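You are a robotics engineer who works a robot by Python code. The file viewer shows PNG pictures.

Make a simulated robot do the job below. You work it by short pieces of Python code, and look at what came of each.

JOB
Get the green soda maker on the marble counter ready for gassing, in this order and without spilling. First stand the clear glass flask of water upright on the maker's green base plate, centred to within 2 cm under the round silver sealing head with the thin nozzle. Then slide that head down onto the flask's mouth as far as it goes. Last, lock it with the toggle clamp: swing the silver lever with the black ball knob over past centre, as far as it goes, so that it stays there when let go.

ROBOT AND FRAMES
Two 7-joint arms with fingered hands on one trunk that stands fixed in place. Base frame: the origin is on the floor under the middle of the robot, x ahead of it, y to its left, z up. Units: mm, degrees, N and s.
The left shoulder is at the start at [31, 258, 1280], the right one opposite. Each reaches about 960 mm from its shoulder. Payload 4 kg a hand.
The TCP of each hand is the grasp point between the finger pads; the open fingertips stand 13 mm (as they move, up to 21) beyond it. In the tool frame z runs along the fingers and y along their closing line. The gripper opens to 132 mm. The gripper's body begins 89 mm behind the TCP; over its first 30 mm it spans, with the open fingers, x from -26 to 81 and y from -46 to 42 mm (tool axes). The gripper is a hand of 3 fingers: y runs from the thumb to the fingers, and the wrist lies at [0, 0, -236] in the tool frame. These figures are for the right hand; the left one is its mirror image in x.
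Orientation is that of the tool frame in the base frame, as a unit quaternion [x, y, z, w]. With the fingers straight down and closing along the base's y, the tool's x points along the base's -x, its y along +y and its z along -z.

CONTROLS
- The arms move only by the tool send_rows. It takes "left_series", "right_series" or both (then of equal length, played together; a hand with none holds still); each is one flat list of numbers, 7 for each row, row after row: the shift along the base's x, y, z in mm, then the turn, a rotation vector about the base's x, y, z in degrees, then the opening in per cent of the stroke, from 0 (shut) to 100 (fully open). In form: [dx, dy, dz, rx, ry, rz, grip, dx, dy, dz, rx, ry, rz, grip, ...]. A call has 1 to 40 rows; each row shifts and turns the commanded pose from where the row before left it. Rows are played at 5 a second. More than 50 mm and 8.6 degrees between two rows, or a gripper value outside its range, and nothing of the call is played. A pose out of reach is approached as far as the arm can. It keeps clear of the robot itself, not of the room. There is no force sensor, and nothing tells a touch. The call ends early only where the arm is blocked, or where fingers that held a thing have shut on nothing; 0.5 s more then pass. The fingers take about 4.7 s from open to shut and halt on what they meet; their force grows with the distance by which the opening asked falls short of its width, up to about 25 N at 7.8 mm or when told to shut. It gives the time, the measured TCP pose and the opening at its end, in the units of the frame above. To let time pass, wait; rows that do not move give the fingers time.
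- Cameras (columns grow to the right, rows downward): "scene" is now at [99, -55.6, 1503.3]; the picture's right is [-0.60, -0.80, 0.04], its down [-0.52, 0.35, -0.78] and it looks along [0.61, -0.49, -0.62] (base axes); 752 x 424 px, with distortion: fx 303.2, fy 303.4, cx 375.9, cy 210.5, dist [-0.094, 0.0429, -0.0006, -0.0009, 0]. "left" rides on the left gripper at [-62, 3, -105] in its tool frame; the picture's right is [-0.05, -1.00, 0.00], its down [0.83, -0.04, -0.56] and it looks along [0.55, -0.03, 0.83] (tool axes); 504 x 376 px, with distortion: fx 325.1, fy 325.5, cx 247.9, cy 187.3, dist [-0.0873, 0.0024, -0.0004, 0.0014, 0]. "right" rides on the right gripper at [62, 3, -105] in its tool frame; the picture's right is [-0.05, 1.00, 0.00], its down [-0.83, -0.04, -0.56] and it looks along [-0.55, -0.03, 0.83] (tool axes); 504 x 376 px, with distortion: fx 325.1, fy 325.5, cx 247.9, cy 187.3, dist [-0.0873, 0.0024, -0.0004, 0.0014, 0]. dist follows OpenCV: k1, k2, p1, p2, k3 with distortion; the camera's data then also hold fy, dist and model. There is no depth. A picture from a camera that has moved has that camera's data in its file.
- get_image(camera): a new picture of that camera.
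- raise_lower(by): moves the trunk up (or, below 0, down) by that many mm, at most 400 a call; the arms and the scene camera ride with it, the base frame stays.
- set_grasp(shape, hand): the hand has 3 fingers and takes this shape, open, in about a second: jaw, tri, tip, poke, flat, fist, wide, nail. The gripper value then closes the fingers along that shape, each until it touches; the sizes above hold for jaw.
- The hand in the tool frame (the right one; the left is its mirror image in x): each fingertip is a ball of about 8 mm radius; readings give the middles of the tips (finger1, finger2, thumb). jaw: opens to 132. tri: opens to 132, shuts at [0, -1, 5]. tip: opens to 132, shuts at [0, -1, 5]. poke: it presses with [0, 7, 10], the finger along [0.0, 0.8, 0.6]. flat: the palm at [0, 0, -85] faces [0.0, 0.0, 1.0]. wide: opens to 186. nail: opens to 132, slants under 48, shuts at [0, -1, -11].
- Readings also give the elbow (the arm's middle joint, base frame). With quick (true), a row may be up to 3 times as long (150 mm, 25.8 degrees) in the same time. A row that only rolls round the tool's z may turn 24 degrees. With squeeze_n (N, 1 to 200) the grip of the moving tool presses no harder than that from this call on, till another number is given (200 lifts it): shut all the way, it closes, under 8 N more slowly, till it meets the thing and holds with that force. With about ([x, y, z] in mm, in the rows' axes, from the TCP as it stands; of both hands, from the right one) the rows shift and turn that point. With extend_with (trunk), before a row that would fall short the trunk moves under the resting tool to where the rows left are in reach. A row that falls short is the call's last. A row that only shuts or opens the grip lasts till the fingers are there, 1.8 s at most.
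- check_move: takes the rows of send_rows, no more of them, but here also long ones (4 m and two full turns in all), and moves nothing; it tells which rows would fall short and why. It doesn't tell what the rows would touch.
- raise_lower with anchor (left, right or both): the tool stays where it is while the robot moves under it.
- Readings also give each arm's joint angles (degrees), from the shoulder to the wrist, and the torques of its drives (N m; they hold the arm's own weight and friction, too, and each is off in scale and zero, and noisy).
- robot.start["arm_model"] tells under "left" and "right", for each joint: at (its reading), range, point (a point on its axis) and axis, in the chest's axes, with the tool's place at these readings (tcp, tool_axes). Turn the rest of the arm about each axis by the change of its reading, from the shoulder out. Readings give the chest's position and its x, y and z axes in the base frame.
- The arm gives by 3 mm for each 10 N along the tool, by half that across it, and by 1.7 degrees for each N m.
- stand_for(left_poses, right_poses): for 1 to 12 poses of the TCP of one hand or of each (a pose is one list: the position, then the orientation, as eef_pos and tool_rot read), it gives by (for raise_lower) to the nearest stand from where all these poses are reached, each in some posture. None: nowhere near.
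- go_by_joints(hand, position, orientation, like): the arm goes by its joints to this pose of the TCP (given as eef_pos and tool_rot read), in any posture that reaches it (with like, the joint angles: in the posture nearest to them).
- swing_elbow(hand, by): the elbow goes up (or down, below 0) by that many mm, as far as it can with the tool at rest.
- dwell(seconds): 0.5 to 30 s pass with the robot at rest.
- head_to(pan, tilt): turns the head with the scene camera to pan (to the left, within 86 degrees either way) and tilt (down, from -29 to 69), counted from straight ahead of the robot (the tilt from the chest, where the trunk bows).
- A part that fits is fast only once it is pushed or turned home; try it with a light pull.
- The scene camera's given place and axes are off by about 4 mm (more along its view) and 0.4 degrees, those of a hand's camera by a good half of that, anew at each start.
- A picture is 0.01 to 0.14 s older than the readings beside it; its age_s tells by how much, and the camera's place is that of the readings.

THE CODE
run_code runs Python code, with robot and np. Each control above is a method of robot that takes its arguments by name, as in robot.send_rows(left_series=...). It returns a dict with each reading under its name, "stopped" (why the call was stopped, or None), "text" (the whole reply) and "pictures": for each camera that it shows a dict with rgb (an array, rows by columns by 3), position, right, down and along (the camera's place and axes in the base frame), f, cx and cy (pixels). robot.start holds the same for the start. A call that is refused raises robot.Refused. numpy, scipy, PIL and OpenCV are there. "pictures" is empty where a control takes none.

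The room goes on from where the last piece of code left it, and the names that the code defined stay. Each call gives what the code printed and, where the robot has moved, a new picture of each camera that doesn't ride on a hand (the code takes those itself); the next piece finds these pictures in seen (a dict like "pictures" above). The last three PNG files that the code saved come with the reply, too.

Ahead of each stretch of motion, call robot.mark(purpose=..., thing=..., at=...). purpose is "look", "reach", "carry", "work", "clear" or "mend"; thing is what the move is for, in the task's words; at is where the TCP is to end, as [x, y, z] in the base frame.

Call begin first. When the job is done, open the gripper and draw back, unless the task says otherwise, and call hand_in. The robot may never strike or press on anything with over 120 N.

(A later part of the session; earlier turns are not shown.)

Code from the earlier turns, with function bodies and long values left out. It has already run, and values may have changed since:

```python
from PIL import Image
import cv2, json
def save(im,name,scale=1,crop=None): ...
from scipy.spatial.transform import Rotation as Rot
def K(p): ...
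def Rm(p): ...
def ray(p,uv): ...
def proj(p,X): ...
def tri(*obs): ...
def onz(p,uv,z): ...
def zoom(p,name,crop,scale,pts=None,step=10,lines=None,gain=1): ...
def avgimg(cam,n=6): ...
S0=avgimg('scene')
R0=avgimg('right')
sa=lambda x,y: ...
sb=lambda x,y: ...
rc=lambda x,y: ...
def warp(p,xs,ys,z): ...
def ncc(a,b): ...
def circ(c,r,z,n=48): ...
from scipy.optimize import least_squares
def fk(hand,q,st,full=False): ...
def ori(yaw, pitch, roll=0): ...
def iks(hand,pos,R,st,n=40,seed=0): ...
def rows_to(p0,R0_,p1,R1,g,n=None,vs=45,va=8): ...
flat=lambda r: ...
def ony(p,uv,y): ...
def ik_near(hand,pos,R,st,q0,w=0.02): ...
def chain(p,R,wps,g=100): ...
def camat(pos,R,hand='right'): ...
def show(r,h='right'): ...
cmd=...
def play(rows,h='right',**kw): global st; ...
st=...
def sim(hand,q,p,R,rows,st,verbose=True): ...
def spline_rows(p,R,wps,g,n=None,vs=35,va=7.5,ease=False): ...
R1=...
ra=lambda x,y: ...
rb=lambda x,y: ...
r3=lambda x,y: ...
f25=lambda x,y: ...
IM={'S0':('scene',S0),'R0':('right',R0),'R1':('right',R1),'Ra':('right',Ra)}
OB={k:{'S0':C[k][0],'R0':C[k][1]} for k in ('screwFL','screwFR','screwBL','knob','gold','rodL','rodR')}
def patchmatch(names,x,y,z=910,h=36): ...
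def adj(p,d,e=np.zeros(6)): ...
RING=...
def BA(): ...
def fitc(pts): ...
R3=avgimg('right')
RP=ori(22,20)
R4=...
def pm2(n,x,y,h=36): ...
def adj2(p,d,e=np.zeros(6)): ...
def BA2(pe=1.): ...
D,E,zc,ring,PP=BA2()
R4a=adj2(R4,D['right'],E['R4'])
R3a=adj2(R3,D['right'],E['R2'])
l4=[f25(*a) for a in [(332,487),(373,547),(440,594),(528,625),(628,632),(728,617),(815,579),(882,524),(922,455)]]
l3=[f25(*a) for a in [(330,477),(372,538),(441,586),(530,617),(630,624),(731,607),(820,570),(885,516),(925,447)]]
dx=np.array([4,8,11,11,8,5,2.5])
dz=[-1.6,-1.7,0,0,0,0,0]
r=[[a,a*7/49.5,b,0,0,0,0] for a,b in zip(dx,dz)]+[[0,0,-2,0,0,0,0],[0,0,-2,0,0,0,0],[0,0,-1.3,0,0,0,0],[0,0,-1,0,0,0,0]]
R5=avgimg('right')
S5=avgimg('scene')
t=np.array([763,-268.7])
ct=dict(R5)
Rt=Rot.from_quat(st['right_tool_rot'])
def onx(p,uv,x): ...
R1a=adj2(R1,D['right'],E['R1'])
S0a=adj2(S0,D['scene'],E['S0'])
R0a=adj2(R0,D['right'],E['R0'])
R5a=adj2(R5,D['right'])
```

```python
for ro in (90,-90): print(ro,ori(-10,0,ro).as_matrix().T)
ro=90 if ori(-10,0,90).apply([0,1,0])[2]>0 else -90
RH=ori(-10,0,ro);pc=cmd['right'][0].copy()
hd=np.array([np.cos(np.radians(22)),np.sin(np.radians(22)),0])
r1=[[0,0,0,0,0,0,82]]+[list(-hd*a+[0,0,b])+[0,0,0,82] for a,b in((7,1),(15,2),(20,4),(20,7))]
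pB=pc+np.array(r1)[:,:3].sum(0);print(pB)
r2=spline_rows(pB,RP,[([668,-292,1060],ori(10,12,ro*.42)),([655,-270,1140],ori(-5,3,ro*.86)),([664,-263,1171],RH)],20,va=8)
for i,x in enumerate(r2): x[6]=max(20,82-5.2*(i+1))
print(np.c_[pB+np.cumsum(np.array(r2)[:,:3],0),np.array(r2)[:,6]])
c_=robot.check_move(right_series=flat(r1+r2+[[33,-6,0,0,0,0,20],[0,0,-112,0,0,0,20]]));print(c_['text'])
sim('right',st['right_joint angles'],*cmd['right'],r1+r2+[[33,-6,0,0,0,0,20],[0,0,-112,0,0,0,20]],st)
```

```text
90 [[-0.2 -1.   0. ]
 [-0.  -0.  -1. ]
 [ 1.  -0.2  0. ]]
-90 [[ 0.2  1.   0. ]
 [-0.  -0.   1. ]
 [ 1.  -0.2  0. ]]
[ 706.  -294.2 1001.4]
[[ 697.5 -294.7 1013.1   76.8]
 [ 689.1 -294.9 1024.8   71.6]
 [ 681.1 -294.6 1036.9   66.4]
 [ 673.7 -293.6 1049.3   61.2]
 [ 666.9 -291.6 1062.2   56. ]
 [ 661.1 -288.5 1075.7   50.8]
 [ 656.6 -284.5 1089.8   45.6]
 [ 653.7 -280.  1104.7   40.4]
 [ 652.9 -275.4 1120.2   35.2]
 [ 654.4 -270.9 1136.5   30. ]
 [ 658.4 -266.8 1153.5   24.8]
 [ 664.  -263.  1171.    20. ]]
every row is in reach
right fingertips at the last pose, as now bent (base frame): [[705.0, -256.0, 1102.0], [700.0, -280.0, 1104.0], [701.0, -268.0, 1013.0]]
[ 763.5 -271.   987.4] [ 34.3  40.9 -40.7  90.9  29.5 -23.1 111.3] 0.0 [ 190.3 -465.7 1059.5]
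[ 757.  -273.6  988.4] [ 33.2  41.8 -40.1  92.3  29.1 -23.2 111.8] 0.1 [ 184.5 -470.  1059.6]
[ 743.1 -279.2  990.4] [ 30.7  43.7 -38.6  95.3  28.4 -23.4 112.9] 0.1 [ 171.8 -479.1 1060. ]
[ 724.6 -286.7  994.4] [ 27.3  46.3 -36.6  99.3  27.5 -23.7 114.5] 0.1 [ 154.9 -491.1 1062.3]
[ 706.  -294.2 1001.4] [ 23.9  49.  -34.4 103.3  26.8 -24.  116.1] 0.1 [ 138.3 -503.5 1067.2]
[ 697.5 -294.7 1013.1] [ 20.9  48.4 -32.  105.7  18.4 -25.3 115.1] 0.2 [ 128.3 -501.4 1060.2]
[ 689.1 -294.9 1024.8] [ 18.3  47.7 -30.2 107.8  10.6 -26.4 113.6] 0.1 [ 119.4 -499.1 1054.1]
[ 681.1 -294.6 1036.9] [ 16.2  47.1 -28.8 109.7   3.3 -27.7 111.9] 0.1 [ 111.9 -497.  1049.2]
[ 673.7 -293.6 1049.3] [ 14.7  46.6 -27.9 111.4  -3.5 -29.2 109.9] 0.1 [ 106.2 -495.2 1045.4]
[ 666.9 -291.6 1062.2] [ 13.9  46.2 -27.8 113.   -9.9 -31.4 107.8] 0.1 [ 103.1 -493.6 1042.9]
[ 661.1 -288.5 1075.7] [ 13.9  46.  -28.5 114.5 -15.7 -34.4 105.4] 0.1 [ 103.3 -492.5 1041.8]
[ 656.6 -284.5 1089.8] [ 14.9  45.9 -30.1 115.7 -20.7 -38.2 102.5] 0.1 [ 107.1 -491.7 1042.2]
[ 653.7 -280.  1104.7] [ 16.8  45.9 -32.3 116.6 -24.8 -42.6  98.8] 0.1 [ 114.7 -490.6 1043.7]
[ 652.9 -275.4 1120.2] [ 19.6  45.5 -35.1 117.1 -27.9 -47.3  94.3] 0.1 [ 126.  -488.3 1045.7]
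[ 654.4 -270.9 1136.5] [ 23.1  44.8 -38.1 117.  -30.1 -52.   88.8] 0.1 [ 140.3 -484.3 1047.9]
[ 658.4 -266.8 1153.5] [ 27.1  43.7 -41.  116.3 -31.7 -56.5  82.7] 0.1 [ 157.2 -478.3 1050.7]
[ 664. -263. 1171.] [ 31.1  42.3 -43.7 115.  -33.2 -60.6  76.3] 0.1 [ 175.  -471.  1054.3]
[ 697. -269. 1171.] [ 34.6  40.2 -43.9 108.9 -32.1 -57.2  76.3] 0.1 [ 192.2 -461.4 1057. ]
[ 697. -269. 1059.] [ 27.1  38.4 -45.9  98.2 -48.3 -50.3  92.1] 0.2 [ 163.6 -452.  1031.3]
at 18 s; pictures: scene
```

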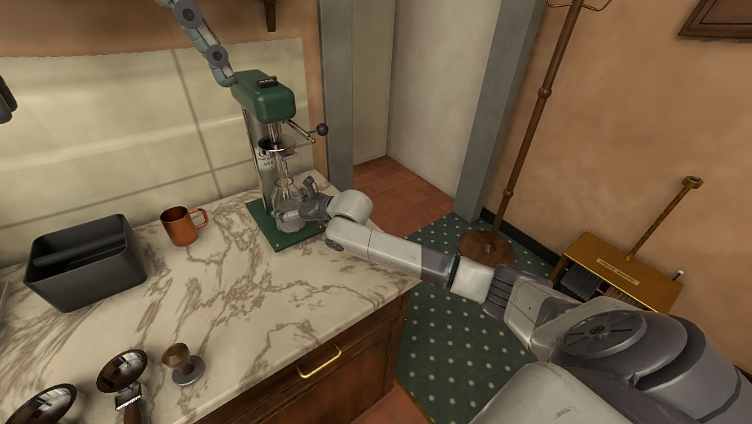

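```python
def hand_spheres(gap):
    S=[];t=gap/2+8
    for x,s in((12,1),(-12,1),(0,-1)):
        J=np.array([[x,s*t,5],[x,s*min(t+12,68),-15],[x,s*57,-48],[x,s*32,-89]])
        for a,b in zip(J[:-1],J[1:]):
            for u in np.linspace(0,1,5):S.append(list(a+(b-a)*u)+[9])
        S+= [list(J[1])+[13],list(J[2])+[13]]
    for z in(-100,-120,-140):
        for y in(-18,18):S.append([0,y,z,28])
    S+=[[62,3,-112,22],[40,3,-112,14]]+[[0,0,z,42] for z in(-180,-210,-236)]
    return np.array(S)
def segd(X,a,b):
    a=np.array(a,float);b=np.array(b,float);u=np.clip((X-a)@(b-a)/((b-a)@(b-a)),0,1);return np.linalg.norm(X-a-np.outer(u,b-a),axis=1)
def boxd(X,lo,hi): return np.linalg.norm(np.maximum(0,np.maximum(np.array(lo)-X,X-np.array(hi))),axis=1)
def cyld(X,c,r,z0,z1): return np.hypot(np.maximum(0,np.linalg.norm(X[:,:2]-c,axis=1)-r),np.maximum(0,np.maximum(z0-X[:,2],X[:,2]-z1)))
PIV=np.array([763,-297,1232.])
def lev(a,r,y=-297): return np.array([PIV[0]-r*np.cos(np.radians(a)),y,PIV[2]-r*np.sin(np.radians(a))])
def clear(p,R,gap,a=0,dz=0):
    S=hand_spheres(gap);X=p+R.apply(S[:,:3]);r=S[:,3]
    o={'lever':segd(X,PIV,lev(a,145))-6.5,'stem':segd(X,lev(a,105),lev(a,105,-325))-4,'knob':np.linalg.norm(X-lev(a,105,-339),axis=1)-14,
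    'tab':boxd(X,[689,-288,1167+dz],[725,-250,1177+dz]),'disc':cyld(X,[763,-269],45,1165+dz,1180+dz),'flask':np.minimum(cyld(X,[761,-269],41,914,1030),cyld(X,[761,-269],33,914,1065)),'green':boxd(X,[690,-310,1245],[920,-228,1320])}
    return {k:int(np.floor((v-r).min())) for k,v in o.items()}
p,R=cmd['right'];mn=99
for x in r1+r2+[[33,-5,0,0,0,0,20]]:
    p=p+x[:3];R=Rot.from_rotvec(np.radians(x[3:6]))*R;cl=clear(p,R,x[6]*1.32);print(p,cl);mn=min(mn,min(cl.values()))
if mn>=3:
    robot.mark(purpose='clear',thing='glass flask of water',at=[706,-294,1001])
    play(r1[:1])
    robot.mark(purpose='reach',thing='round silver sealing head',at=[697,-268,1171])
    play(r1[1:]+r2)
    R6=avgimg('right');S6=avgimg('scene');save(np.rot90(R6['rgb']),'a.png',2.5);zoom(S6,'b.png',(235,90,385,260),7)
```

```text
[ 763.5 -271.   987.4] {'lever': 119, 'stem': 124, 'knob': 118, 'tab': 62, 'disc': 68, 'flask': 9, 'green': 139}
[ 757.  -273.6  988.4] {'lever': 118, 'stem': 122, 'knob': 115, 'tab': 62, 'disc': 70, 'flask': 9, 'green': 138}
[ 743.1 -279.2  990.4] {'lever': 117, 'stem': 119, 'knob': 111, 'tab': 65, 'disc': 77, 'flask': 11, 'green': 137}
[ 724.6 -286.7  994.4] {'lever': 114, 'stem': 115, 'knob': 106, 'tab': 70, 'disc': 88, 'flask': 19, 'green': 138}
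[ 706.  -294.2 1001.4] {'lever': 109, 'stem': 111, 'knob': 101, 'tab': 77, 'disc': 99, 'flask': 31, 'green': 138}
[ 697.5 -294.7 1013.1] {'lever': 97, 'stem': 106, 'knob': 97, 'tab': 78, 'disc': 103, 'flask': 32, 'green': 135}
[ 689.1 -294.9 1024.8] {'lever': 90, 'stem': 104, 'knob': 98, 'tab': 83, 'disc': 110, 'flask': 37, 'green': 136}
[ 681.1 -294.6 1036.9] {'lever': 85, 'stem': 105, 'knob': 102, 'tab': 90, 'disc': 95, 'flask': 43, 'green': 139}
[ 673.7 -293.6 1049.3] {'lever': 85, 'stem': 108, 'knob': 106, 'tab': 77, 'disc': 83, 'flask': 48, 'green': 141}
[ 666.9 -291.6 1062.2] {'lever': 86, 'stem': 101, 'knob': 90, 'tab': 60, 'disc': 72, 'flask': 51, 'green': 125}
[ 661.1 -288.5 1075.7] {'lever': 83, 'stem': 86, 'knob': 78, 'tab': 46, 'disc': 63, 'flask': 55, 'green': 111}
[ 656.6 -284.5 1089.8] {'lever': 64, 'stem': 74, 'knob': 68, 'tab': 37, 'disc': 57, 'flask': 61, 'green': 100}
[ 653.7 -280.  1104.7] {'lever': 47, 'stem': 63, 'knob': 63, 'tab': 28, 'disc': 52, 'flask': 64, 'green': 89}
[ 652.9 -275.4 1120.2] {'lever': 33, 'stem': 53, 'knob': 56, 'tab': 22, 'disc': 49, 'flask': 67, 'green': 79}
[ 654.4 -270.9 1136.5] {'lever': 22, 'stem': 45, 'knob': 51, 'tab': 18, 'disc': 47, 'flask': 73, 'green': 68}
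[ 658.4 -266.8 1153.5] {'lever': 9, 'stem': 31, 'knob': 46, 'tab': 14, 'disc': 44, 'flask': 82, 'green': 56}
[ 664. -263. 1171.] {'lever': 11, 'stem': 21, 'knob': 46, 'tab': 14, 'disc': 41, 'flask': 94, 'green': 43}
[ 697. -268. 1171.] {'lever': 6, 'stem': 10, 'knob': 41, 'tab': 6, 'disc': 10, 'flask': 73, 'green': 27}
stopped None t 19.3
  eef_pos [763.2, -269.9, 988.1]
  tool_rot [0.805, 0.155, 0.562, -0.108]
  finger_gap 108.5
  fingertips [[11.7, 62.2, 5.7], [-12.0, 61.8, 5.6], [0.0, -63.7, 5.1]]
  joint angles [34.3, 40.8, -40.7, 90.8, 29.3, -23.2, 111.3]
  joint torques [18.06, 7.24, 8.71, 6.29, -0.95, 0.77, -0.01]
  elbow [189.1, -465.2, 1060.2]
  chest [-4.1, -1.6, 1281.6]
  cmd [ 763.5 -271.   987.4] rot err [-0.1  0.1 -0.2]
stopped None t 23.0
  eef_pos [664.9, -262.2, 1172.6]
  tool_rot [0.544, 0.455, 0.454, 0.54]
  finger_gap 29.2
  fingertips [[11.9, 23.0, 4.9], [-12.0, 22.4, 5.5], [0.4, -23.9, 4.5]]
  joint angles [32.0, 43.1, -44.8, 115.1, -32.5, -60.9, 77.1]
  joint torques [14.91, 5.5, 8.52, 6.04, -0.9, 0.3, 0.08]
  elbow [177.5, -475.4, 1059.3]
  chest [-4.1, -1.1, 1281.6]
  cmd [ 664. -263. 1171.] rot err [ 0.2  0.3 -0. ]
at 23 s; pictures: scene, a.png, b.png
```

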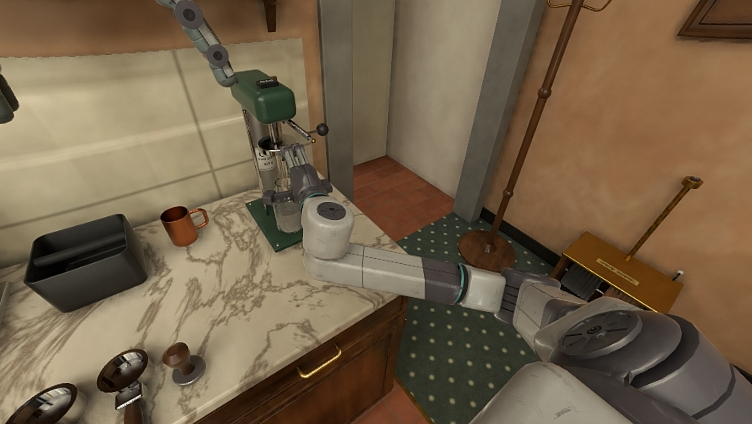

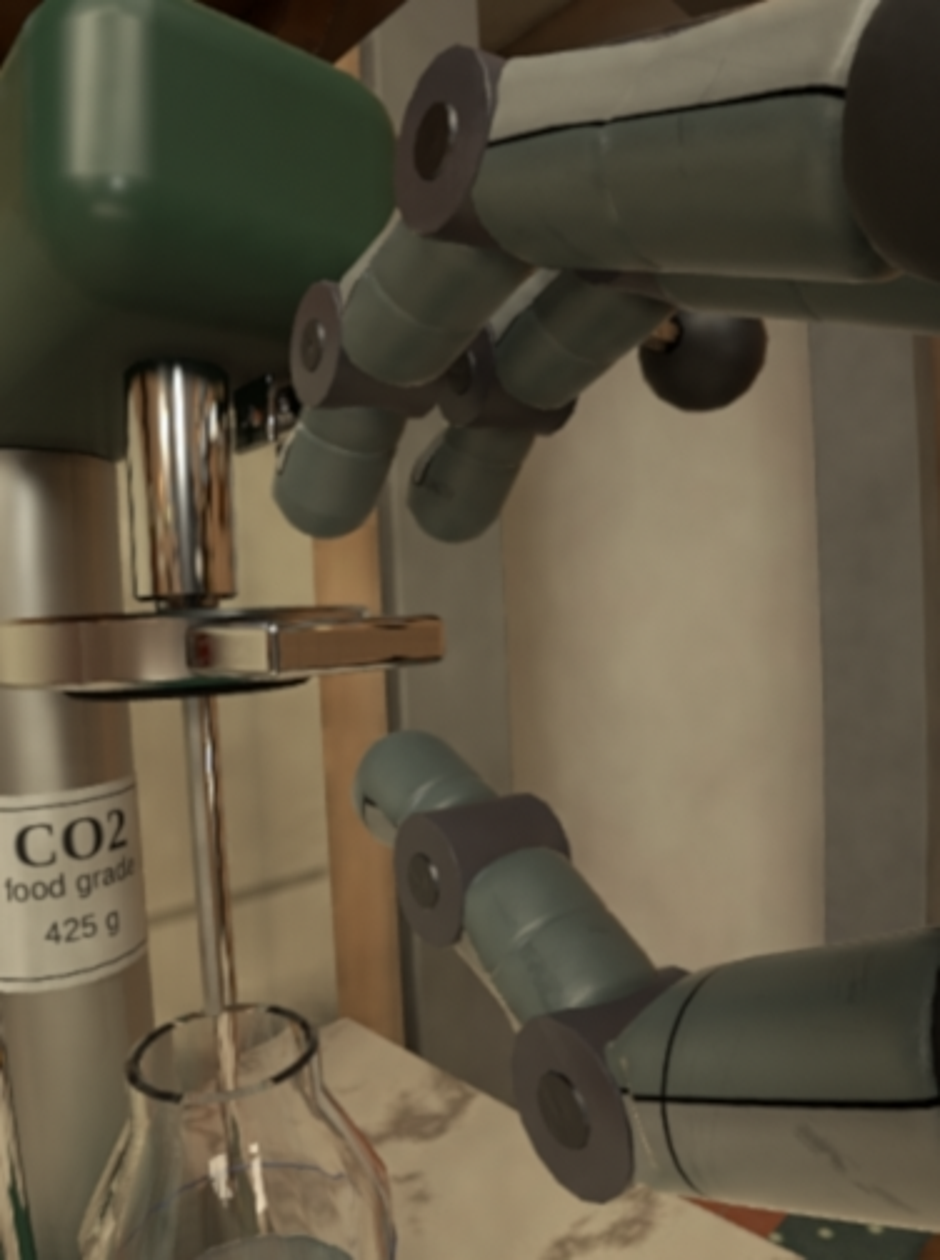

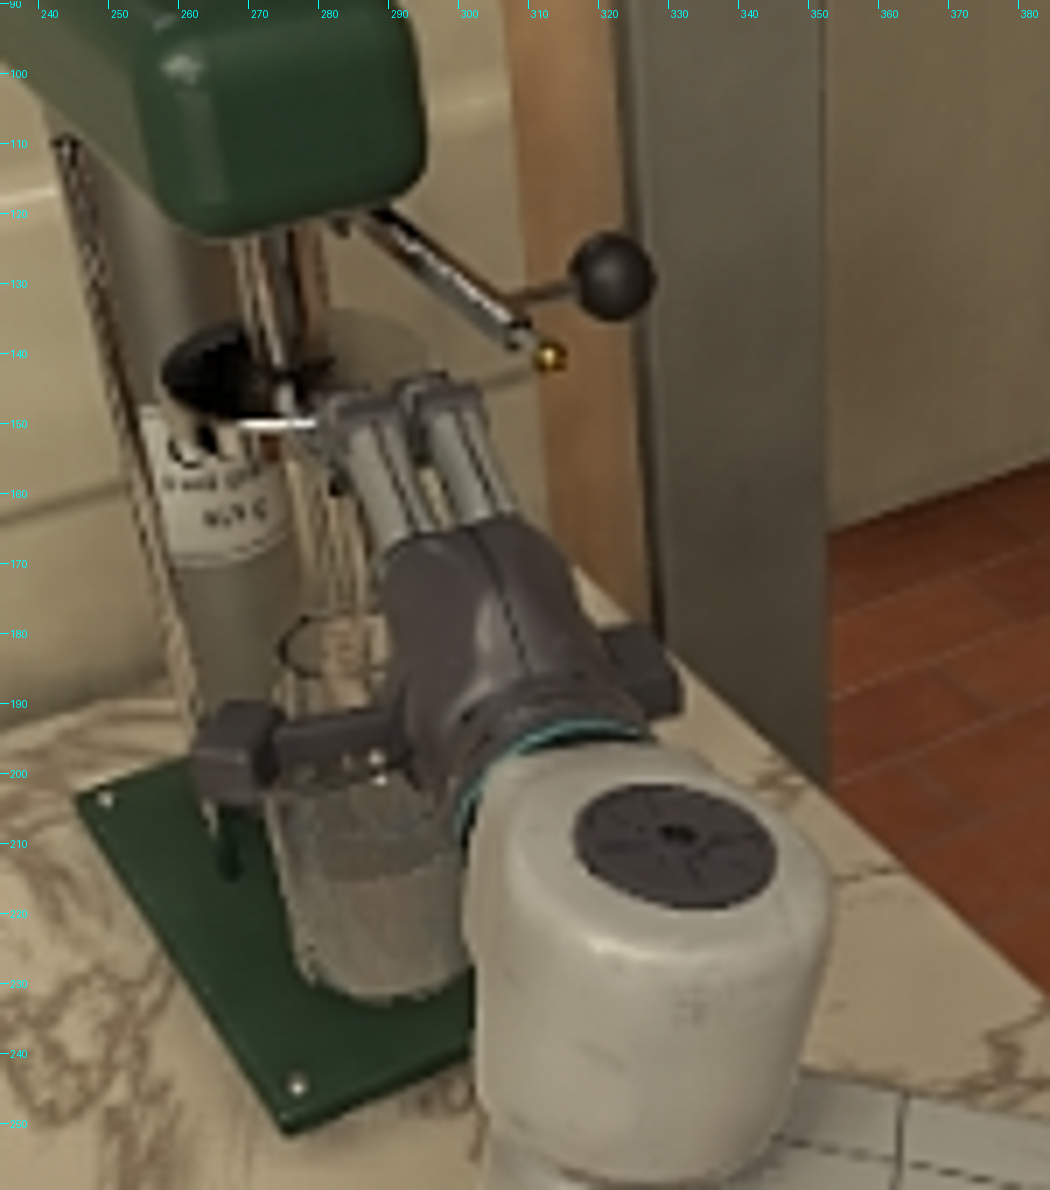

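```python
R6a=adj2(R6,D['right'])
g90=lambda x,y:(503-(y/2.5-.5),x/2.5-.5)
rim=[g90(*a) for a in[(132,1072),(150,1038),(200,1015),(260,1007),(305,1022),(314,1043),(285,1073),(230,1093),(175,1098),(145,1091)]]
for z in (1063,1065,1067):print(z,fitc(np.array([onz(R6a,u,z) for u in rim])))
cc=np.array([763,-268.7])
def zrot(p,name,lines=None,pts=None,crop=(0,0,504,376),scale=3):
    zoom(p,name,crop,scale,lines=lines,pts=pts,step=1000);Image.open(name).rotate(90,expand=True).save(name)
zrot(R6a,'a.png',[circ(cc,23,1065),circ(cc,30,1162),circ(cc,45,1165),circ(cc,45,1180)],[PP[k] for k in('tabL','tabR','knob','nozzle','sleeve')]+[PIV],crop=(40,0,400,320),scale=4)
print(ony(R6a,g90(275,410),-293),ony(R6a,g90(255,412),-285))
```

```text
1063 (array([ 762.9, -269.4]), np.float64(23.147033872879312))
1065 (array([ 759.4, -267.8]), np.float64(22.7321148634885))
1067 (array([ 755.9, -266.2]), np.float64(22.31719585408998))
[ 758.7 -293.  1231.1] [ 755.2 -285.  1228.8]
at 23 s; pictures: a.png
```

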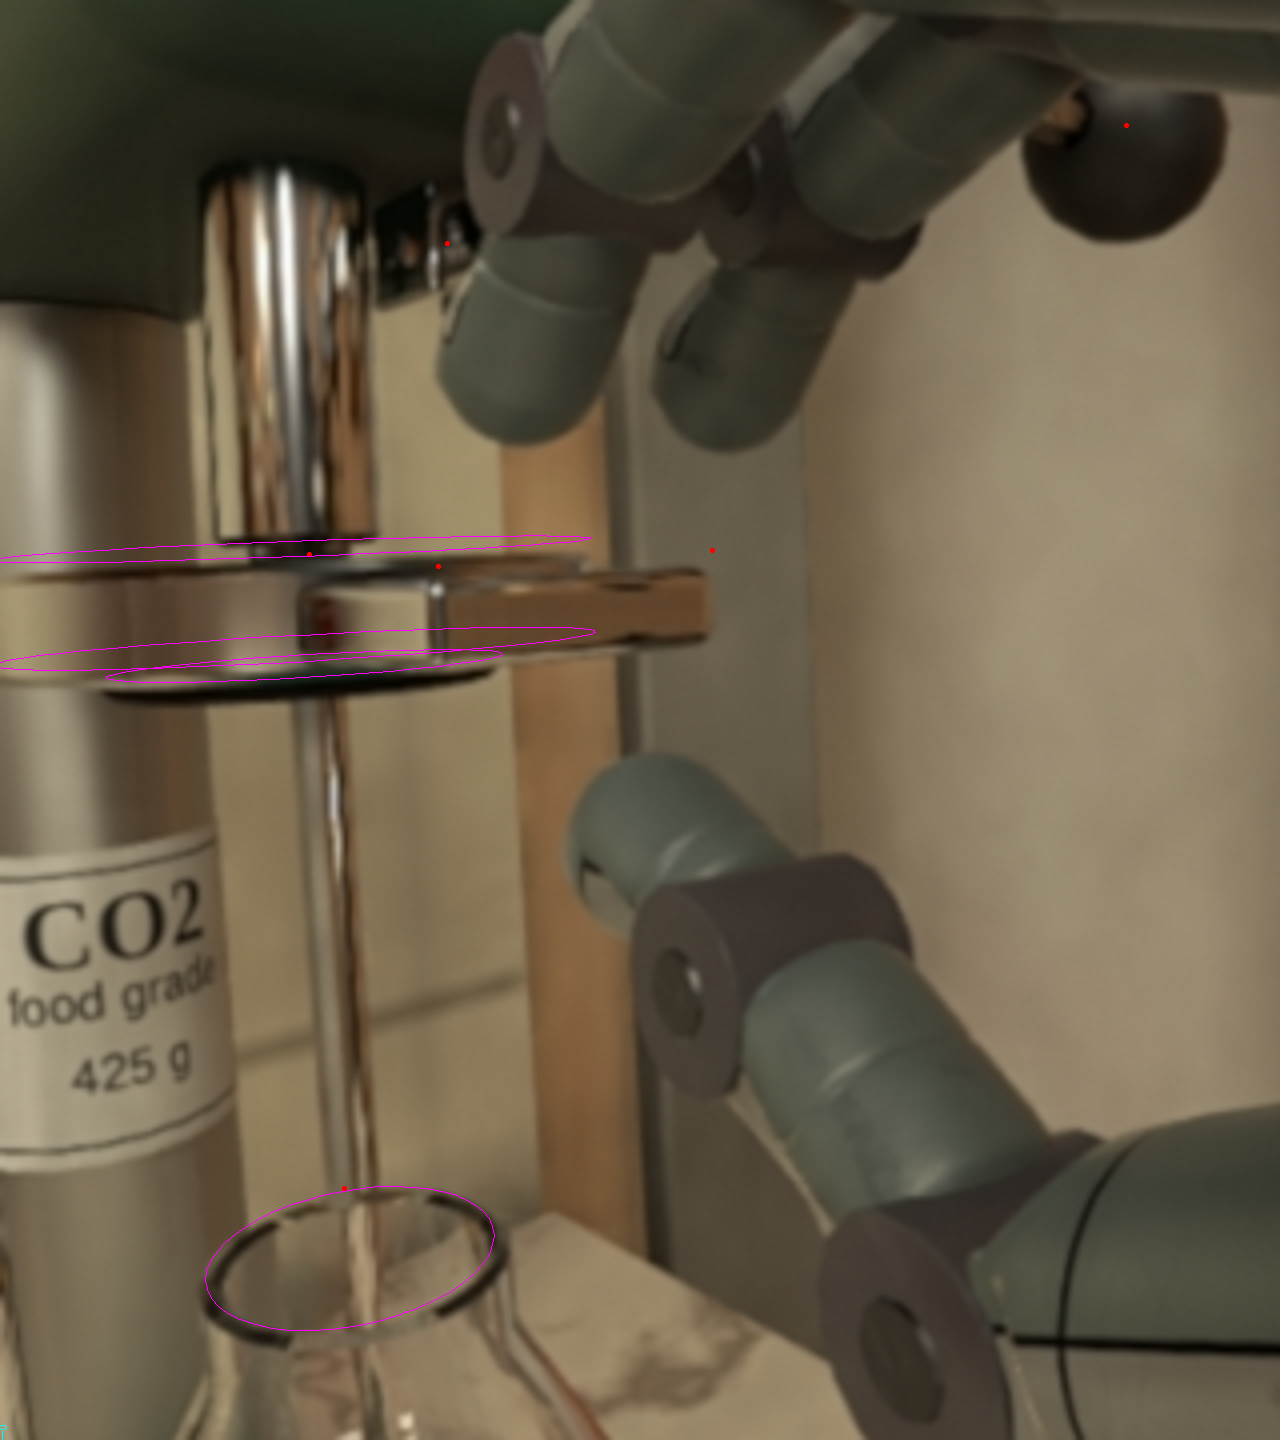

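```python
robot.mark(purpose='work',thing='round silver sealing head',at=[697,-268,1061])
r=[[8,-1.3,0],[14,-2.4,-1],[9,-1.5,-4],[2,-.3,-6]]+[[0,0,-a] for a in(6,9,12,13,13,13,11,8,5,4)]
r=[x+[0,0,0,20] for x in r];print(np.sum(r,0))
play(r)
R7=avgimg('right');S7=avgimg('scene');save(np.rot90(R7['rgb']),'a.png',2.5)
```

```text
[  33.    -5.5 -105.     0.     0.     0.   280. ]
stopped None t 26.3
  eef_pos [697.6, -267.4, 1067.2]
  tool_rot [0.543, 0.455, 0.454, 0.541]
  finger_gap 26.3
  fingertips [[12.0, 20.6, 5.5], [-11.6, 20.7, 4.3], [-0.5, -21.4, 3.9]]
  joint angles [27.9, 38.9, -46.5, 98.9, -46.9, -50.9, 91.4]
  joint torques [12.71, 4.81, 6.55, 5.58, -0.08, -0.09, 0.04]
  elbow [165.6, -454.1, 1033.8]
  chest [-5.5, -1.0, 1281.1]
  cmd [ 697.  -268.5 1066. ] rot err [ 0.1  0.2 -0. ]
at 26 s; pictures: scene, a.png
```

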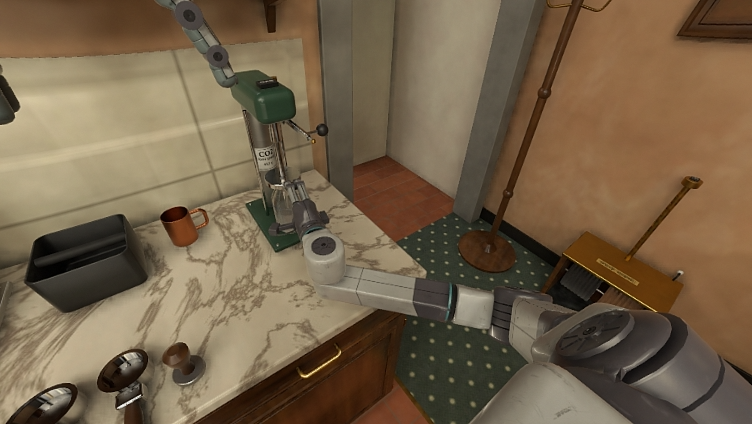

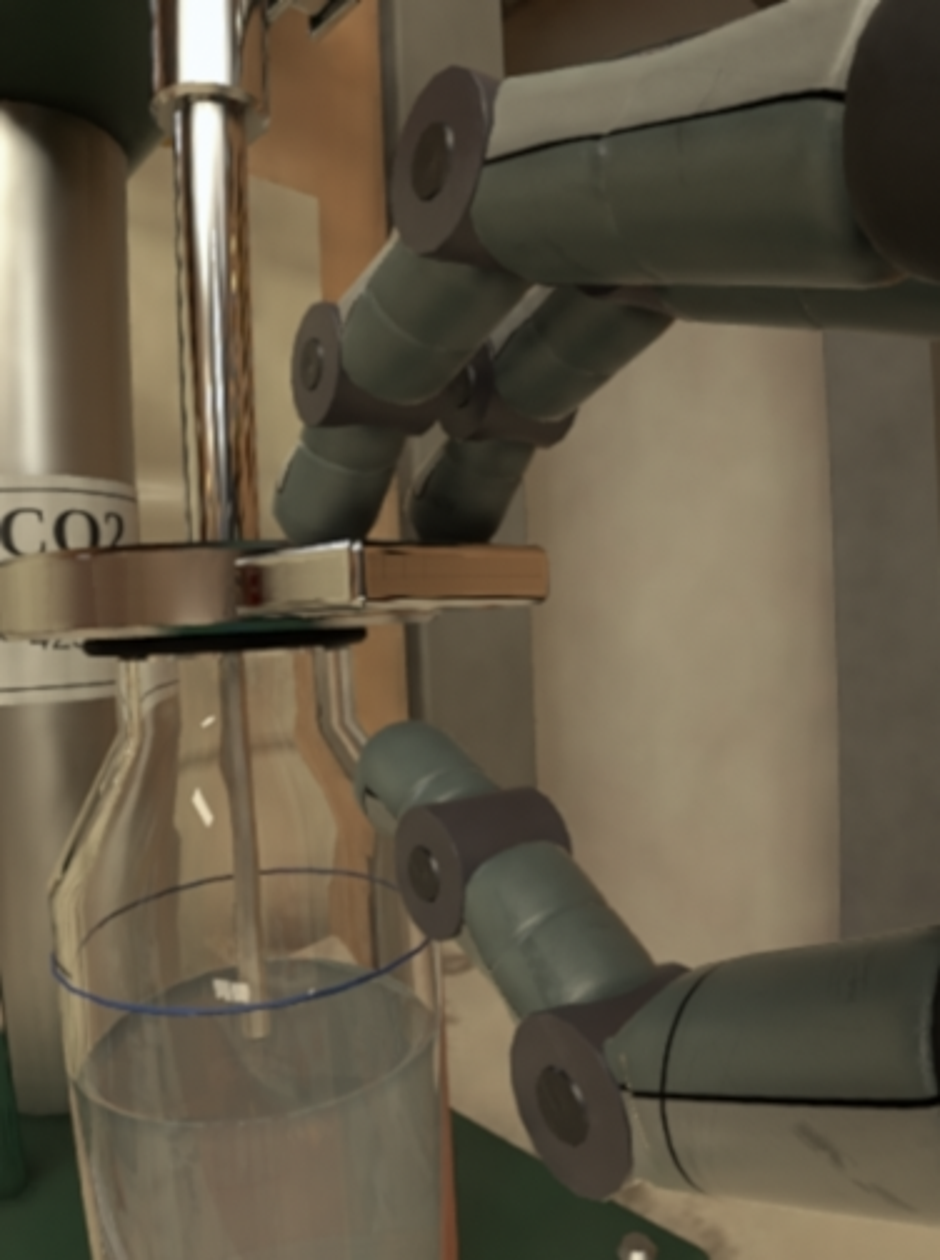

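```python
play([[0,0,-1.3,0,0,0,20],[0,0,-1.2,0,0,0,20]])
R8=avgimg('right');print(R7['position'],R8['position'])
a=np.rot90(R7['rgb'])[190:440,0:230];b=np.rot90(R8['rgb'])[190:440,0:230]
save(np.hstack([a,b]),'a.png',3.4)
def shift(A,B,box,m=14):
    a=np.rot90(A['rgb']).mean(2).astype(np.float32);b=np.rot90(B['rgb']).mean(2).astype(np.float32);x0,y0,x1,y1=box
    M=cv2.matchTemplate(np.ascontiguousarray(b[y0-m:y1+m,x0-m:x1+m]),np.ascontiguousarray(a[y0:y1,x0:x1]),cv2.TM_CCOEFF_NORMED);i,j=np.unravel_index(M.argmax(),M.shape)
    di=.5*(M[i-1,j]-M[i+1,j])/(M[i-1,j]-2*M[i,j]+M[i+1,j]);return round(i+di-m,2),j-m,round(M.max(),2)
print('gasket',shift(R7,R8,(25,245,150,262)),'shoulder',shift(R7,R8,(35,280,65,320)),'line',shift(R7,R8,(30,392,130,412)))
```

```text
stopped None t 27.2
  eef_pos [697.2, -267.1, 1064.9]
  tool_rot [0.543, 0.454, 0.454, 0.54]
  finger_gap 26.5
  fingertips [[12.0, 20.6, 5.5], [-12.2, 20.6, 6.4], [-0.5, -21.4, 3.9]]
  joint angles [27.8, 38.8, -46.5, 98.7, -47.3, -50.7, 91.8]
  joint torques [12.39, 4.43, 5.96, 5.05, 0.09, -0.04, 0.07]
  elbow [165.6, -454.2, 1031.6]
  chest [-5.8, -0.9, 1281.2]
  cmd [ 697.  -268.5 1063.5] rot err [ 0.2  0.2 -0. ]
[ 604.9 -186.1 1071.7] [ 603.2 -186.5 1071. ]
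gasket (np.float64(-1.31), np.int64(0), np.float32(0.97)) shoulder (np.float64(-2.97), np.int64(0), np.float32(0.97)) line (np.float64(-3.02), np.int64(0), np.float32(0.96))
at 27 s; pictures: scene, a.png
```

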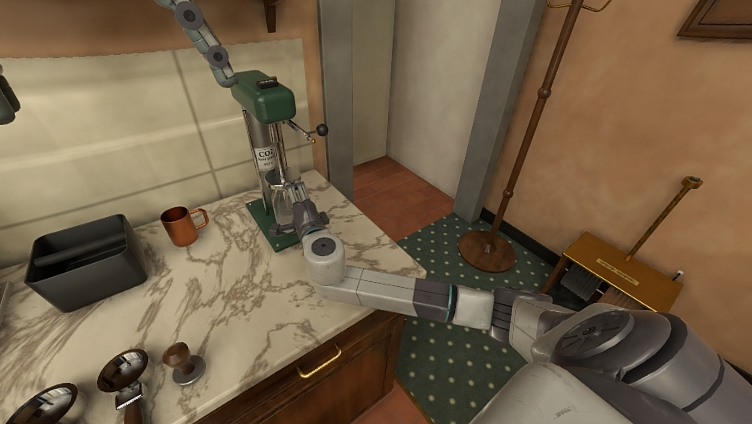

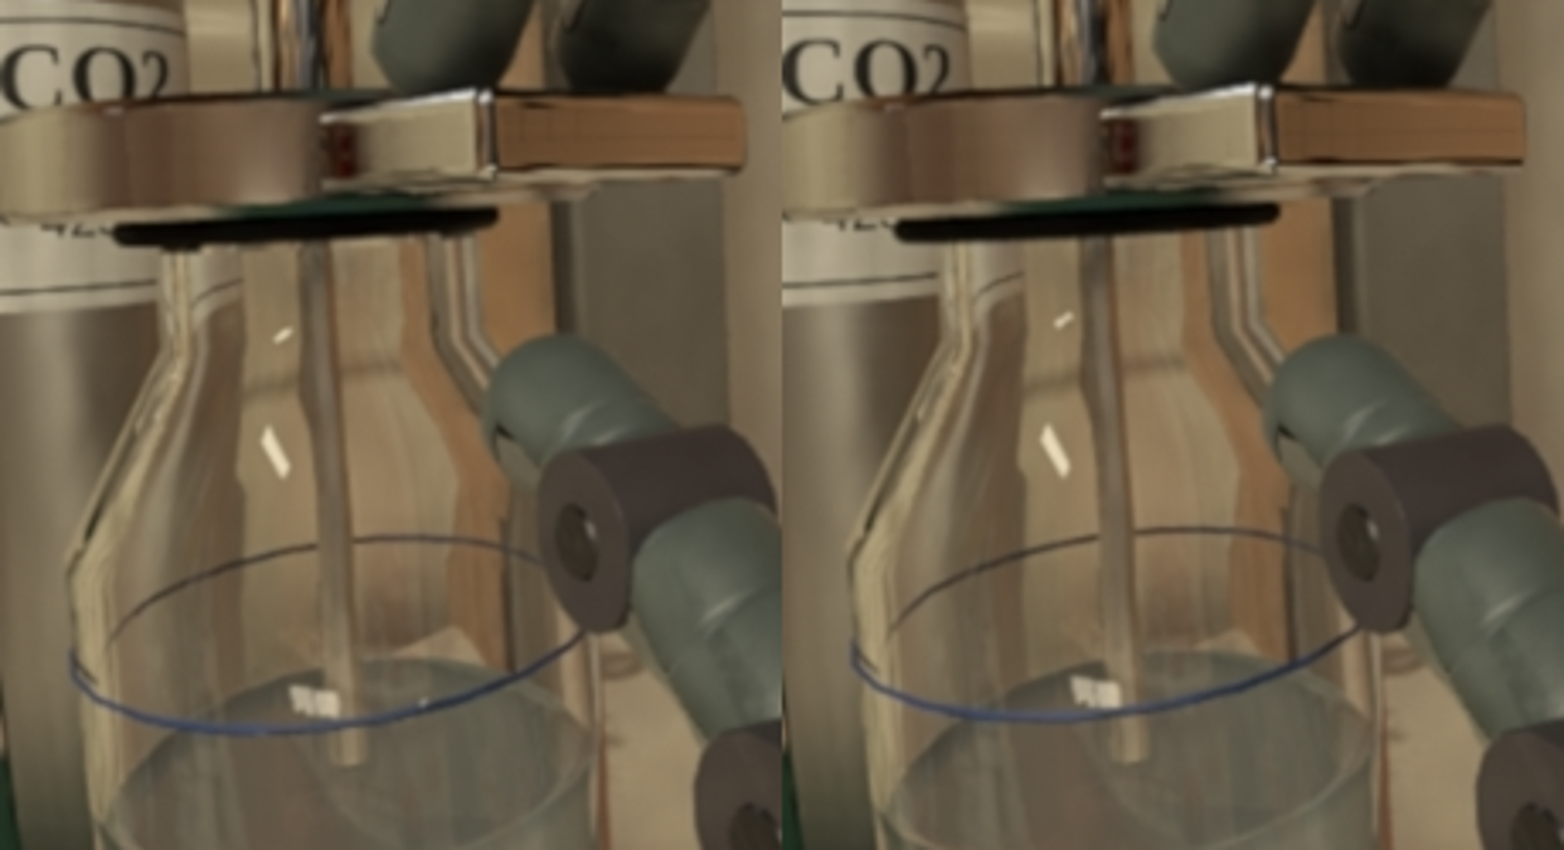

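```python
play([[0,0,-1.1,0,0,0,20],[0,0,-1.1,0,0,0,20]])
R9=avgimg('right');print(R9['position'])
a=np.rot90(R8['rgb'])[190:440,0:230];b=np.rot90(R9['rgb'])[190:440,0:230]
save(np.hstack([a,b]),'a.png',3.4)
print('gasket',shift(R8,R9,(25,244,150,261)),'shoulder',shift(R8,R9,(35,278,65,318)),'line',shift(R8,R9,(30,390,130,410)))
```

```text
stopped None t 27.8
  eef_pos [697.1, -266.4, 1064.8]
  tool_rot [0.542, 0.454, 0.456, 0.54]
  finger_gap 28.4
  fingertips [[12.0, 21.9, 5.1], [-12.8, 21.4, 5.1], [-0.5, -21.4, 3.9]]
  joint angles [27.8, 38.7, -46.4, 98.4, -47.5, -50.5, 92.1]
  joint torques [12.23, 4.56, 6.0, 4.59, 0.25, -0.01, 0.09]
  elbow [165.6, -454.2, 1031.6]
  chest [-6.0, -0.8, 1281.2]
  cmd [ 697.  -268.5 1061.3] rot err [ 0.2 -0.   0.1]
[ 604.7 -186.4 1068.1]
gasket (np.float64(-2.73), np.int64(0), np.float32(0.98)) shoulder (np.float64(-1.97), np.int64(0), np.float32(0.99)) line (np.float64(-1.96), np.int64(0), np.float32(0.99))
at 28 s; pictures: scene, a.png
```

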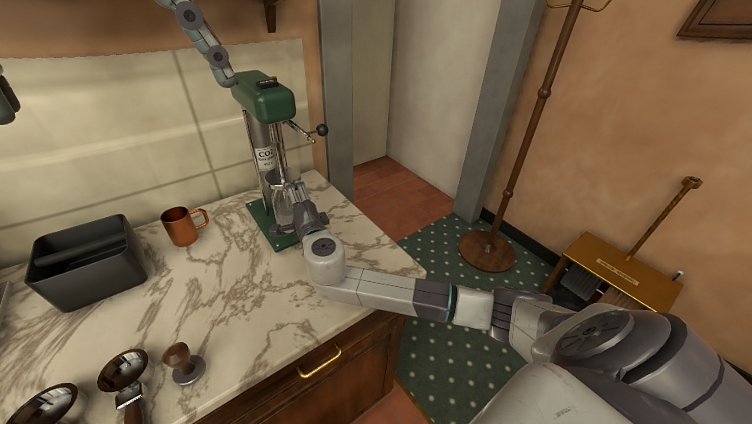

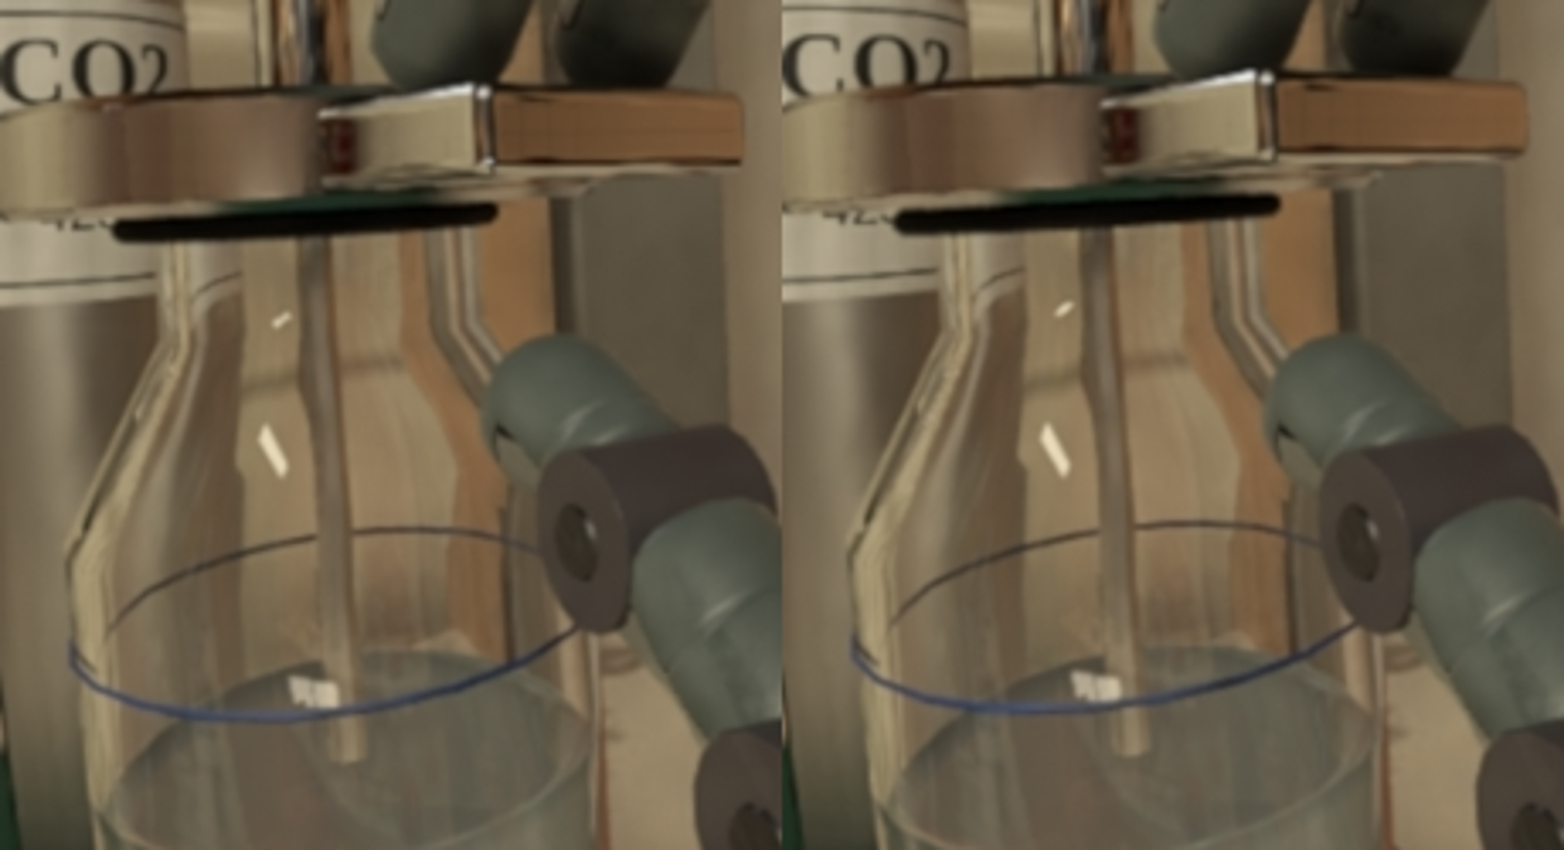

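```python
robot.mark(purpose='clear',thing='round silver sealing head',at=[660,-270,1075])
play([[0,0,6,0,0,0,20],[-7,1,4,0,0,0,20],[-15,0,1,0,0,0,22],[-15,-2.5,3,0,0,2,26]])
R10=avgimg('right');save(np.rot90(R10['rgb']),'a.png',2.5)
def RK(phi): return Rot.from_euler('y',phi,degrees=True)*ori(50,0,0)
BALL=np.array([0,1.5,5.5]);KR=105.2
def phi_of(a): return 35-a*.45
def kpose(a):
    R=RK(phi_of(a));return lev(a,KR,-339)-R.apply(BALL)+[0,-1.2,-1],R
pk,Rk=kpose(0);zt=Rk.apply([0,0,1]);print(pk,zt)
rr=spline_rows(*cmd['right'],[([622,-335,1130],ori(18,8,-45)),([615,-382,1215],ori(45,18,10)),(pk-30*zt,Rk)],36,va=8)
rr+=[list(zt*a)+[0,0,0,36] for a in(15,10,5)]
p,R=cmd['right']
for x in rr:
    p=p+x[:3];R=Rot.from_rotvec(np.radians(x[3:6]))*R;print(p,clear(p,R,x[6]*1.32,0,-97))
arc=[]
for a in range(0,120,10):
    arc+=rows_to(*kpose(a),*kpose(a+10),0,n=1);print(a,clear(*kpose(a),24,a,-97))
print(robot.check_move(right_series=flat(rr+arc))['text'])
sim('right',st['right_joint angles'],*cmd['right'],rr+arc,st)
```

```text
stopped None t 29.1
  eef_pos [659.3, -268.6, 1074.9]
  tool_rot [0.534, 0.466, 0.465, 0.53]
  finger_gap 34.6
  fingertips [[11.4, 23.5, 4.6], [-12.0, 25.2, 4.8], [-0.4, -24.8, 3.5]]
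  joint angles [23.6, 44.2, -45.8, 107.0, -46.3, -51.8, 91.8]
  joint torques [14.57, 5.6, 7.74, 6.44, -0.72, 0.03, -0.03]
  elbow [140.6, -479.4, 1045.8]
  chest [-6.5, -2.5, 1282.8]
  cmd [ 660.  -270.  1075.3] rot err [0.2 0.3 0.4]
[ 654.  -343.4 1233.7] [ 0.5  0.8 -0.4]
[ 654.  -279.6 1082.9] {'lever': 73, 'stem': 88, 'knob': 87, 'tab': 27, 'disc': 53, 'flask': 56, 'green': 113}
[ 648.  -289.2 1090.7] {'lever': 62, 'stem': 80, 'knob': 77, 'tab': 30, 'disc': 59, 'flask': 66, 'green': 107}
[ 642.  -299.  1098.6] {'lever': 55, 'stem': 74, 'knob': 69, 'tab': 36, 'disc': 66, 'flask': 76, 'green': 103}
[ 636.2 -308.9 1106.9] {'lever': 56, 'stem': 68, 'knob': 60, 'tab': 44, 'disc': 75, 'flask': 86, 'green': 99}
[ 630.4 -319.1 1115.7] {'lever': 61, 'stem': 63, 'knob': 52, 'tab': 53, 'disc': 84, 'flask': 97, 'green': 97}
[ 624.8 -329.6 1125. ] {'lever': 64, 'stem': 61, 'knob': 48, 'tab': 65, 'disc': 95, 'flask': 109, 'green': 98}
[ 619.3 -340.4 1135. ] {'lever': 70, 'stem': 63, 'knob': 47, 'tab': 79, 'disc': 107, 'flask': 122, 'green': 98}
[ 614.3 -351.2 1145.7] {'lever': 75, 'stem': 64, 'knob': 47, 'tab': 94, 'disc': 121, 'flask': 137, 'green': 99}
[ 610.1 -361.5 1157. ] {'lever': 80, 'stem': 66, 'knob': 47, 'tab': 110, 'disc': 135, 'flask': 152, 'green': 102}
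[ 607.2 -370.5 1168.8] {'lever': 75, 'stem': 68, 'knob': 48, 'tab': 125, 'disc': 149, 'flask': 167, 'green': 105}
[ 606.  -377.6 1181. ] {'lever': 67, 'stem': 71, 'knob': 49, 'tab': 140, 'disc': 162, 'flask': 180, 'green': 106}
[ 607.  -382.1 1193.5] {'lever': 60, 'stem': 71, 'knob': 49, 'tab': 153, 'disc': 168, 'flask': 187, 'green': 105}
[ 610.7 -383.3 1206.2] {'lever': 53, 'stem': 62, 'knob': 45, 'tab': 162, 'disc': 171, 'flask': 190, 'green': 101}
[ 617.5 -380.7 1219. ] {'lever': 45, 'stem': 52, 'knob': 37, 'tab': 163, 'disc': 171, 'flask': 191, 'green': 93}
[ 627.1 -374.5 1231.9] {'lever': 37, 'stem': 41, 'knob': 27, 'tab': 163, 'disc': 169, 'flask': 189, 'green': 80}
[ 638.2 -366.4 1244.7] {'lever': 36, 'stem': 34, 'knob': 21, 'tab': 163, 'disc': 167, 'flask': 188, 'green': 67}
[ 646.1 -354.9 1239.2] {'lever': 23, 'stem': 22, 'knob': 13, 'tab': 150, 'disc': 154, 'flask': 175, 'green': 55}
[ 651.3 -347.3 1235.5] {'lever': 14, 'stem': 15, 'knob': 9, 'tab': 143, 'disc': 146, 'flask': 167, 'green': 47}
[ 654.  -343.4 1233.7] {'lever': 10, 'stem': 12, 'knob': 9, 'tab': 139, 'disc': 142, 'flask': 163, 'green': 44}
0 {'lever': 15, 'stem': 3, 'knob': -3, 'tab': 141, 'disc': 146, 'flask': 167, 'green': 37}
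10 {'lever': 15, 'stem': 3, 'knob': -3, 'tab': 125, 'disc': 131, 'flask': 151, 'green': 43}
20 {'lever': 16, 'stem': 3, 'knob': -3, 'tab': 109, 'disc': 114, 'flask': 135, 'green': 52}
30 {'lever': 16, 'stem': 3, 'knob': -3, 'tab': 95, 'disc': 98, 'flask': 118, 'green': 62}
40 {'lever': 17, 'stem': 3, 'knob': -3, 'tab': 84, 'disc': 82, 'flask': 102, 'green': 73}
50 {'lever': 17, 'stem': 3, 'knob': -3, 'tab': 75, 'disc': 67, 'flask': 88, 'green': 82}
60 {'lever': 17, 'stem': 3, 'knob': -3, 'tab': 64, 'disc': 55, 'flask': 75, 'green': 91}
70 {'lever': 18, 'stem': 3, 'knob': -3, 'tab': 56, 'disc': 46, 'flask': 66, 'green': 100}
80 {'lever': 18, 'stem': 3, 'knob': -3, 'tab': 52, 'disc': 40, 'flask': 61, 'green': 104}
90 {'lever': 18, 'stem': 4, 'knob': -3, 'tab': 49, 'disc': 34, 'flask': 55, 'green': 105}
100 {'lever': 18, 'stem': 4, 'knob': -3, 'tab': 51, 'disc': 31, 'flask': 52, 'green': 102}
110 {'lever': 18, 'stem': 4, 'knob': -3, 'tab': 51, 'disc': 31, 'flask': 52, 'green': 97}
every row is in reach
right fingertips at the last pose, as now bent (base frame): [[828.0, -353.0, 1157.0], [837.0, -354.0, 1135.0], [795.0, -322.0, 1133.0]]
[ 654.  -279.6 1082.9] [ 21.4  48.  -42.7 110.5 -41.5 -47.4  96.1] 0.1 [ 126.9 -497.2 1056.9]
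[ 648.  -289.2 1090.7] [ 18.8  52.1 -39.1 113.4 -36.7 -42.  101.1] 0.1 [ 112.9 -514.8 1071.1]
[ 642.  -299.  1098.6] [ 15.8  56.1 -35.  115.6 -32.1 -36.2 106.4] 0.1 [  99.1 -530.6 1086.5]
[ 636.2 -308.9 1106.9] [ 12.4  59.7 -30.3 117.  -27.6 -30.1 111.6] 0.2 [  85.8 -544.2 1102.4]
[ 630.4 -319.1 1115.7] [  8.6  63.1 -25.2 118.  -22.8 -24.  116.6] 0.2 [  73.6 -555.9 1118.8]
[ 624.8 -329.6 1125. ] [  4.7  66.7 -20.  118.5 -17.4 -18.1 121.2] 0.2 [  63.1 -566.6 1137.4]
[ 619.3 -340.4 1135. ] [  0.4  70.8 -14.6 118.7 -11.3 -12.4 125.9] 0.2 [  54.5 -577.  1160.2]
[ 614.3 -351.2 1145.7] [ -4.9  75.5  -8.5 118.5  -4.9  -6.7 130.8] 0.3 [  48.2 -586.7 1188.1]
[ 610.1 -361.5 1157. ] [-13.3  80.8   0.1 117.6   1.3  -0.8 136.6] 0.7 [  45.1 -594.3 1220.2]
[ 607.2 -370.5 1168.8] [-28.3  85.4  15.4 114.7   0.2   6.5 148.9] 2.6 [  46.3 -598.2 1248.7]
[ 606.  -377.6 1181. ] [-36.5  86.7  26.2 109.3 -13.4  15.8 171.7] 1.3 [  48.7 -598.9 1258.6]
[ 607.  -382.1 1193.5] [-46.   89.7  35.1 106.1  -5.1  21.4 172. ] 14.2 [  59.9 -598.7 1272.1]
[ 610.7 -383.3 1206.2] [ -4.1 102.5 -10.4 106.3  11.   26.3 172. ] 0.2 [  70.3 -591.9 1344.2]
[ 617.5 -380.7 1219. ] [-11.  112.9  -7.6 104.   24.5  33.3 172. ] 0.3 [  93.  -573.6 1397.1]
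[ 627.1 -374.5 1231.9] [-16.4 126.2  -9.2 101.   39.4  43.2 172. ] 0.5 [ 126.9 -536.2 1455. ]
[ 638.2 -366.4 1244.7] [-22.9 144.3 -15.9  97.2  57.4  58.7 172. ] 1.1 [ 178.3 -464.1 1510. ]
[ 646.1 -354.9 1239.2] [-24.6 144.8 -14.   97.   58.4  57.6 171.8] 0.1 [ 186.2 -460.9 1507.6]
[ 651.3 -347.3 1235.5] [-25.6 145.1 -12.7  96.9  59.1  56.7 171.5] 0.0 [ 191.3 -459.1 1505.7]
[ 654.  -343.4 1233.7] [-26.2 145.3 -12.1  96.8  59.5  56.3 171.3] 0.0 [ 193.8 -458.1 1504.8]
[ 655.4 -343.4 1215.1] [-27.7 141.7  -9.8  98.4  61.4  53.6 163.2] 0.2 [ 193.7 -474.  1489.6]
[ 659.9 -343.4 1197.1] [-30.5 138.2  -6.9  98.9  63.4  51.8 155.3] 0.2 [ 196.9 -488.1 1471.3]
[ 667.5 -343.4 1180.1] [-34.5 135.4  -3.3  98.1  65.5  51.1 147.7] 0.2 [ 203.5 -498.9 1451. ]
[ 677.9 -343.4 1164.7] [-39.6 133.5   0.9  96.2  67.7  51.4 140.8] 0.2 [ 213.4 -505.3 1430.2]
[ 690.8 -343.4 1151.4] [-45.4 132.6   5.3  93.2  70.   52.8 134.7] 0.2 [ 226.1 -507.  1409.8]
[ 705.8 -343.4 1140.5] [-51.5 132.9   9.5  89.2  72.3  55.1 129.5] 0.2 [ 241.  -504.3 1390.1]
[ 722.3 -343.4 1132.4] [-57.6 134.1  13.5  84.3  74.6  58.  125.4] 0.2 [ 257.  -497.8 1370.5]
[ 740.  -343.4 1127.3] [-63.6 136.   17.   78.5  76.6  61.2 122.3] 0.2 [ 273.2 -488.4 1350.7]
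[ 758.3 -343.4 1125.4] [-66.  143.7  11.   73.3  86.6  69.1 118.9] 3.6 [ 301.  -455.4 1348.8]
[ 776.7 -343.4 1126.6] [-66.  147.    8.3  72.3  92.3  71.6 115.2] 18.9 [ 310.6 -440.2 1352.1]
[ 794.4 -343.4 1131. ] [-66.  147.    9.8  71.8  93.4  71.  111.8] 34.9 [ 311.  -439.5 1352.4]
[ 811.2 -343.4 1138.4] [-66.  147.   11.3  71.   94.3  70.7 108.7] 49.4 [ 311.3 -438.8 1352.7]
at 29 s; pictures: scene, a.png
```

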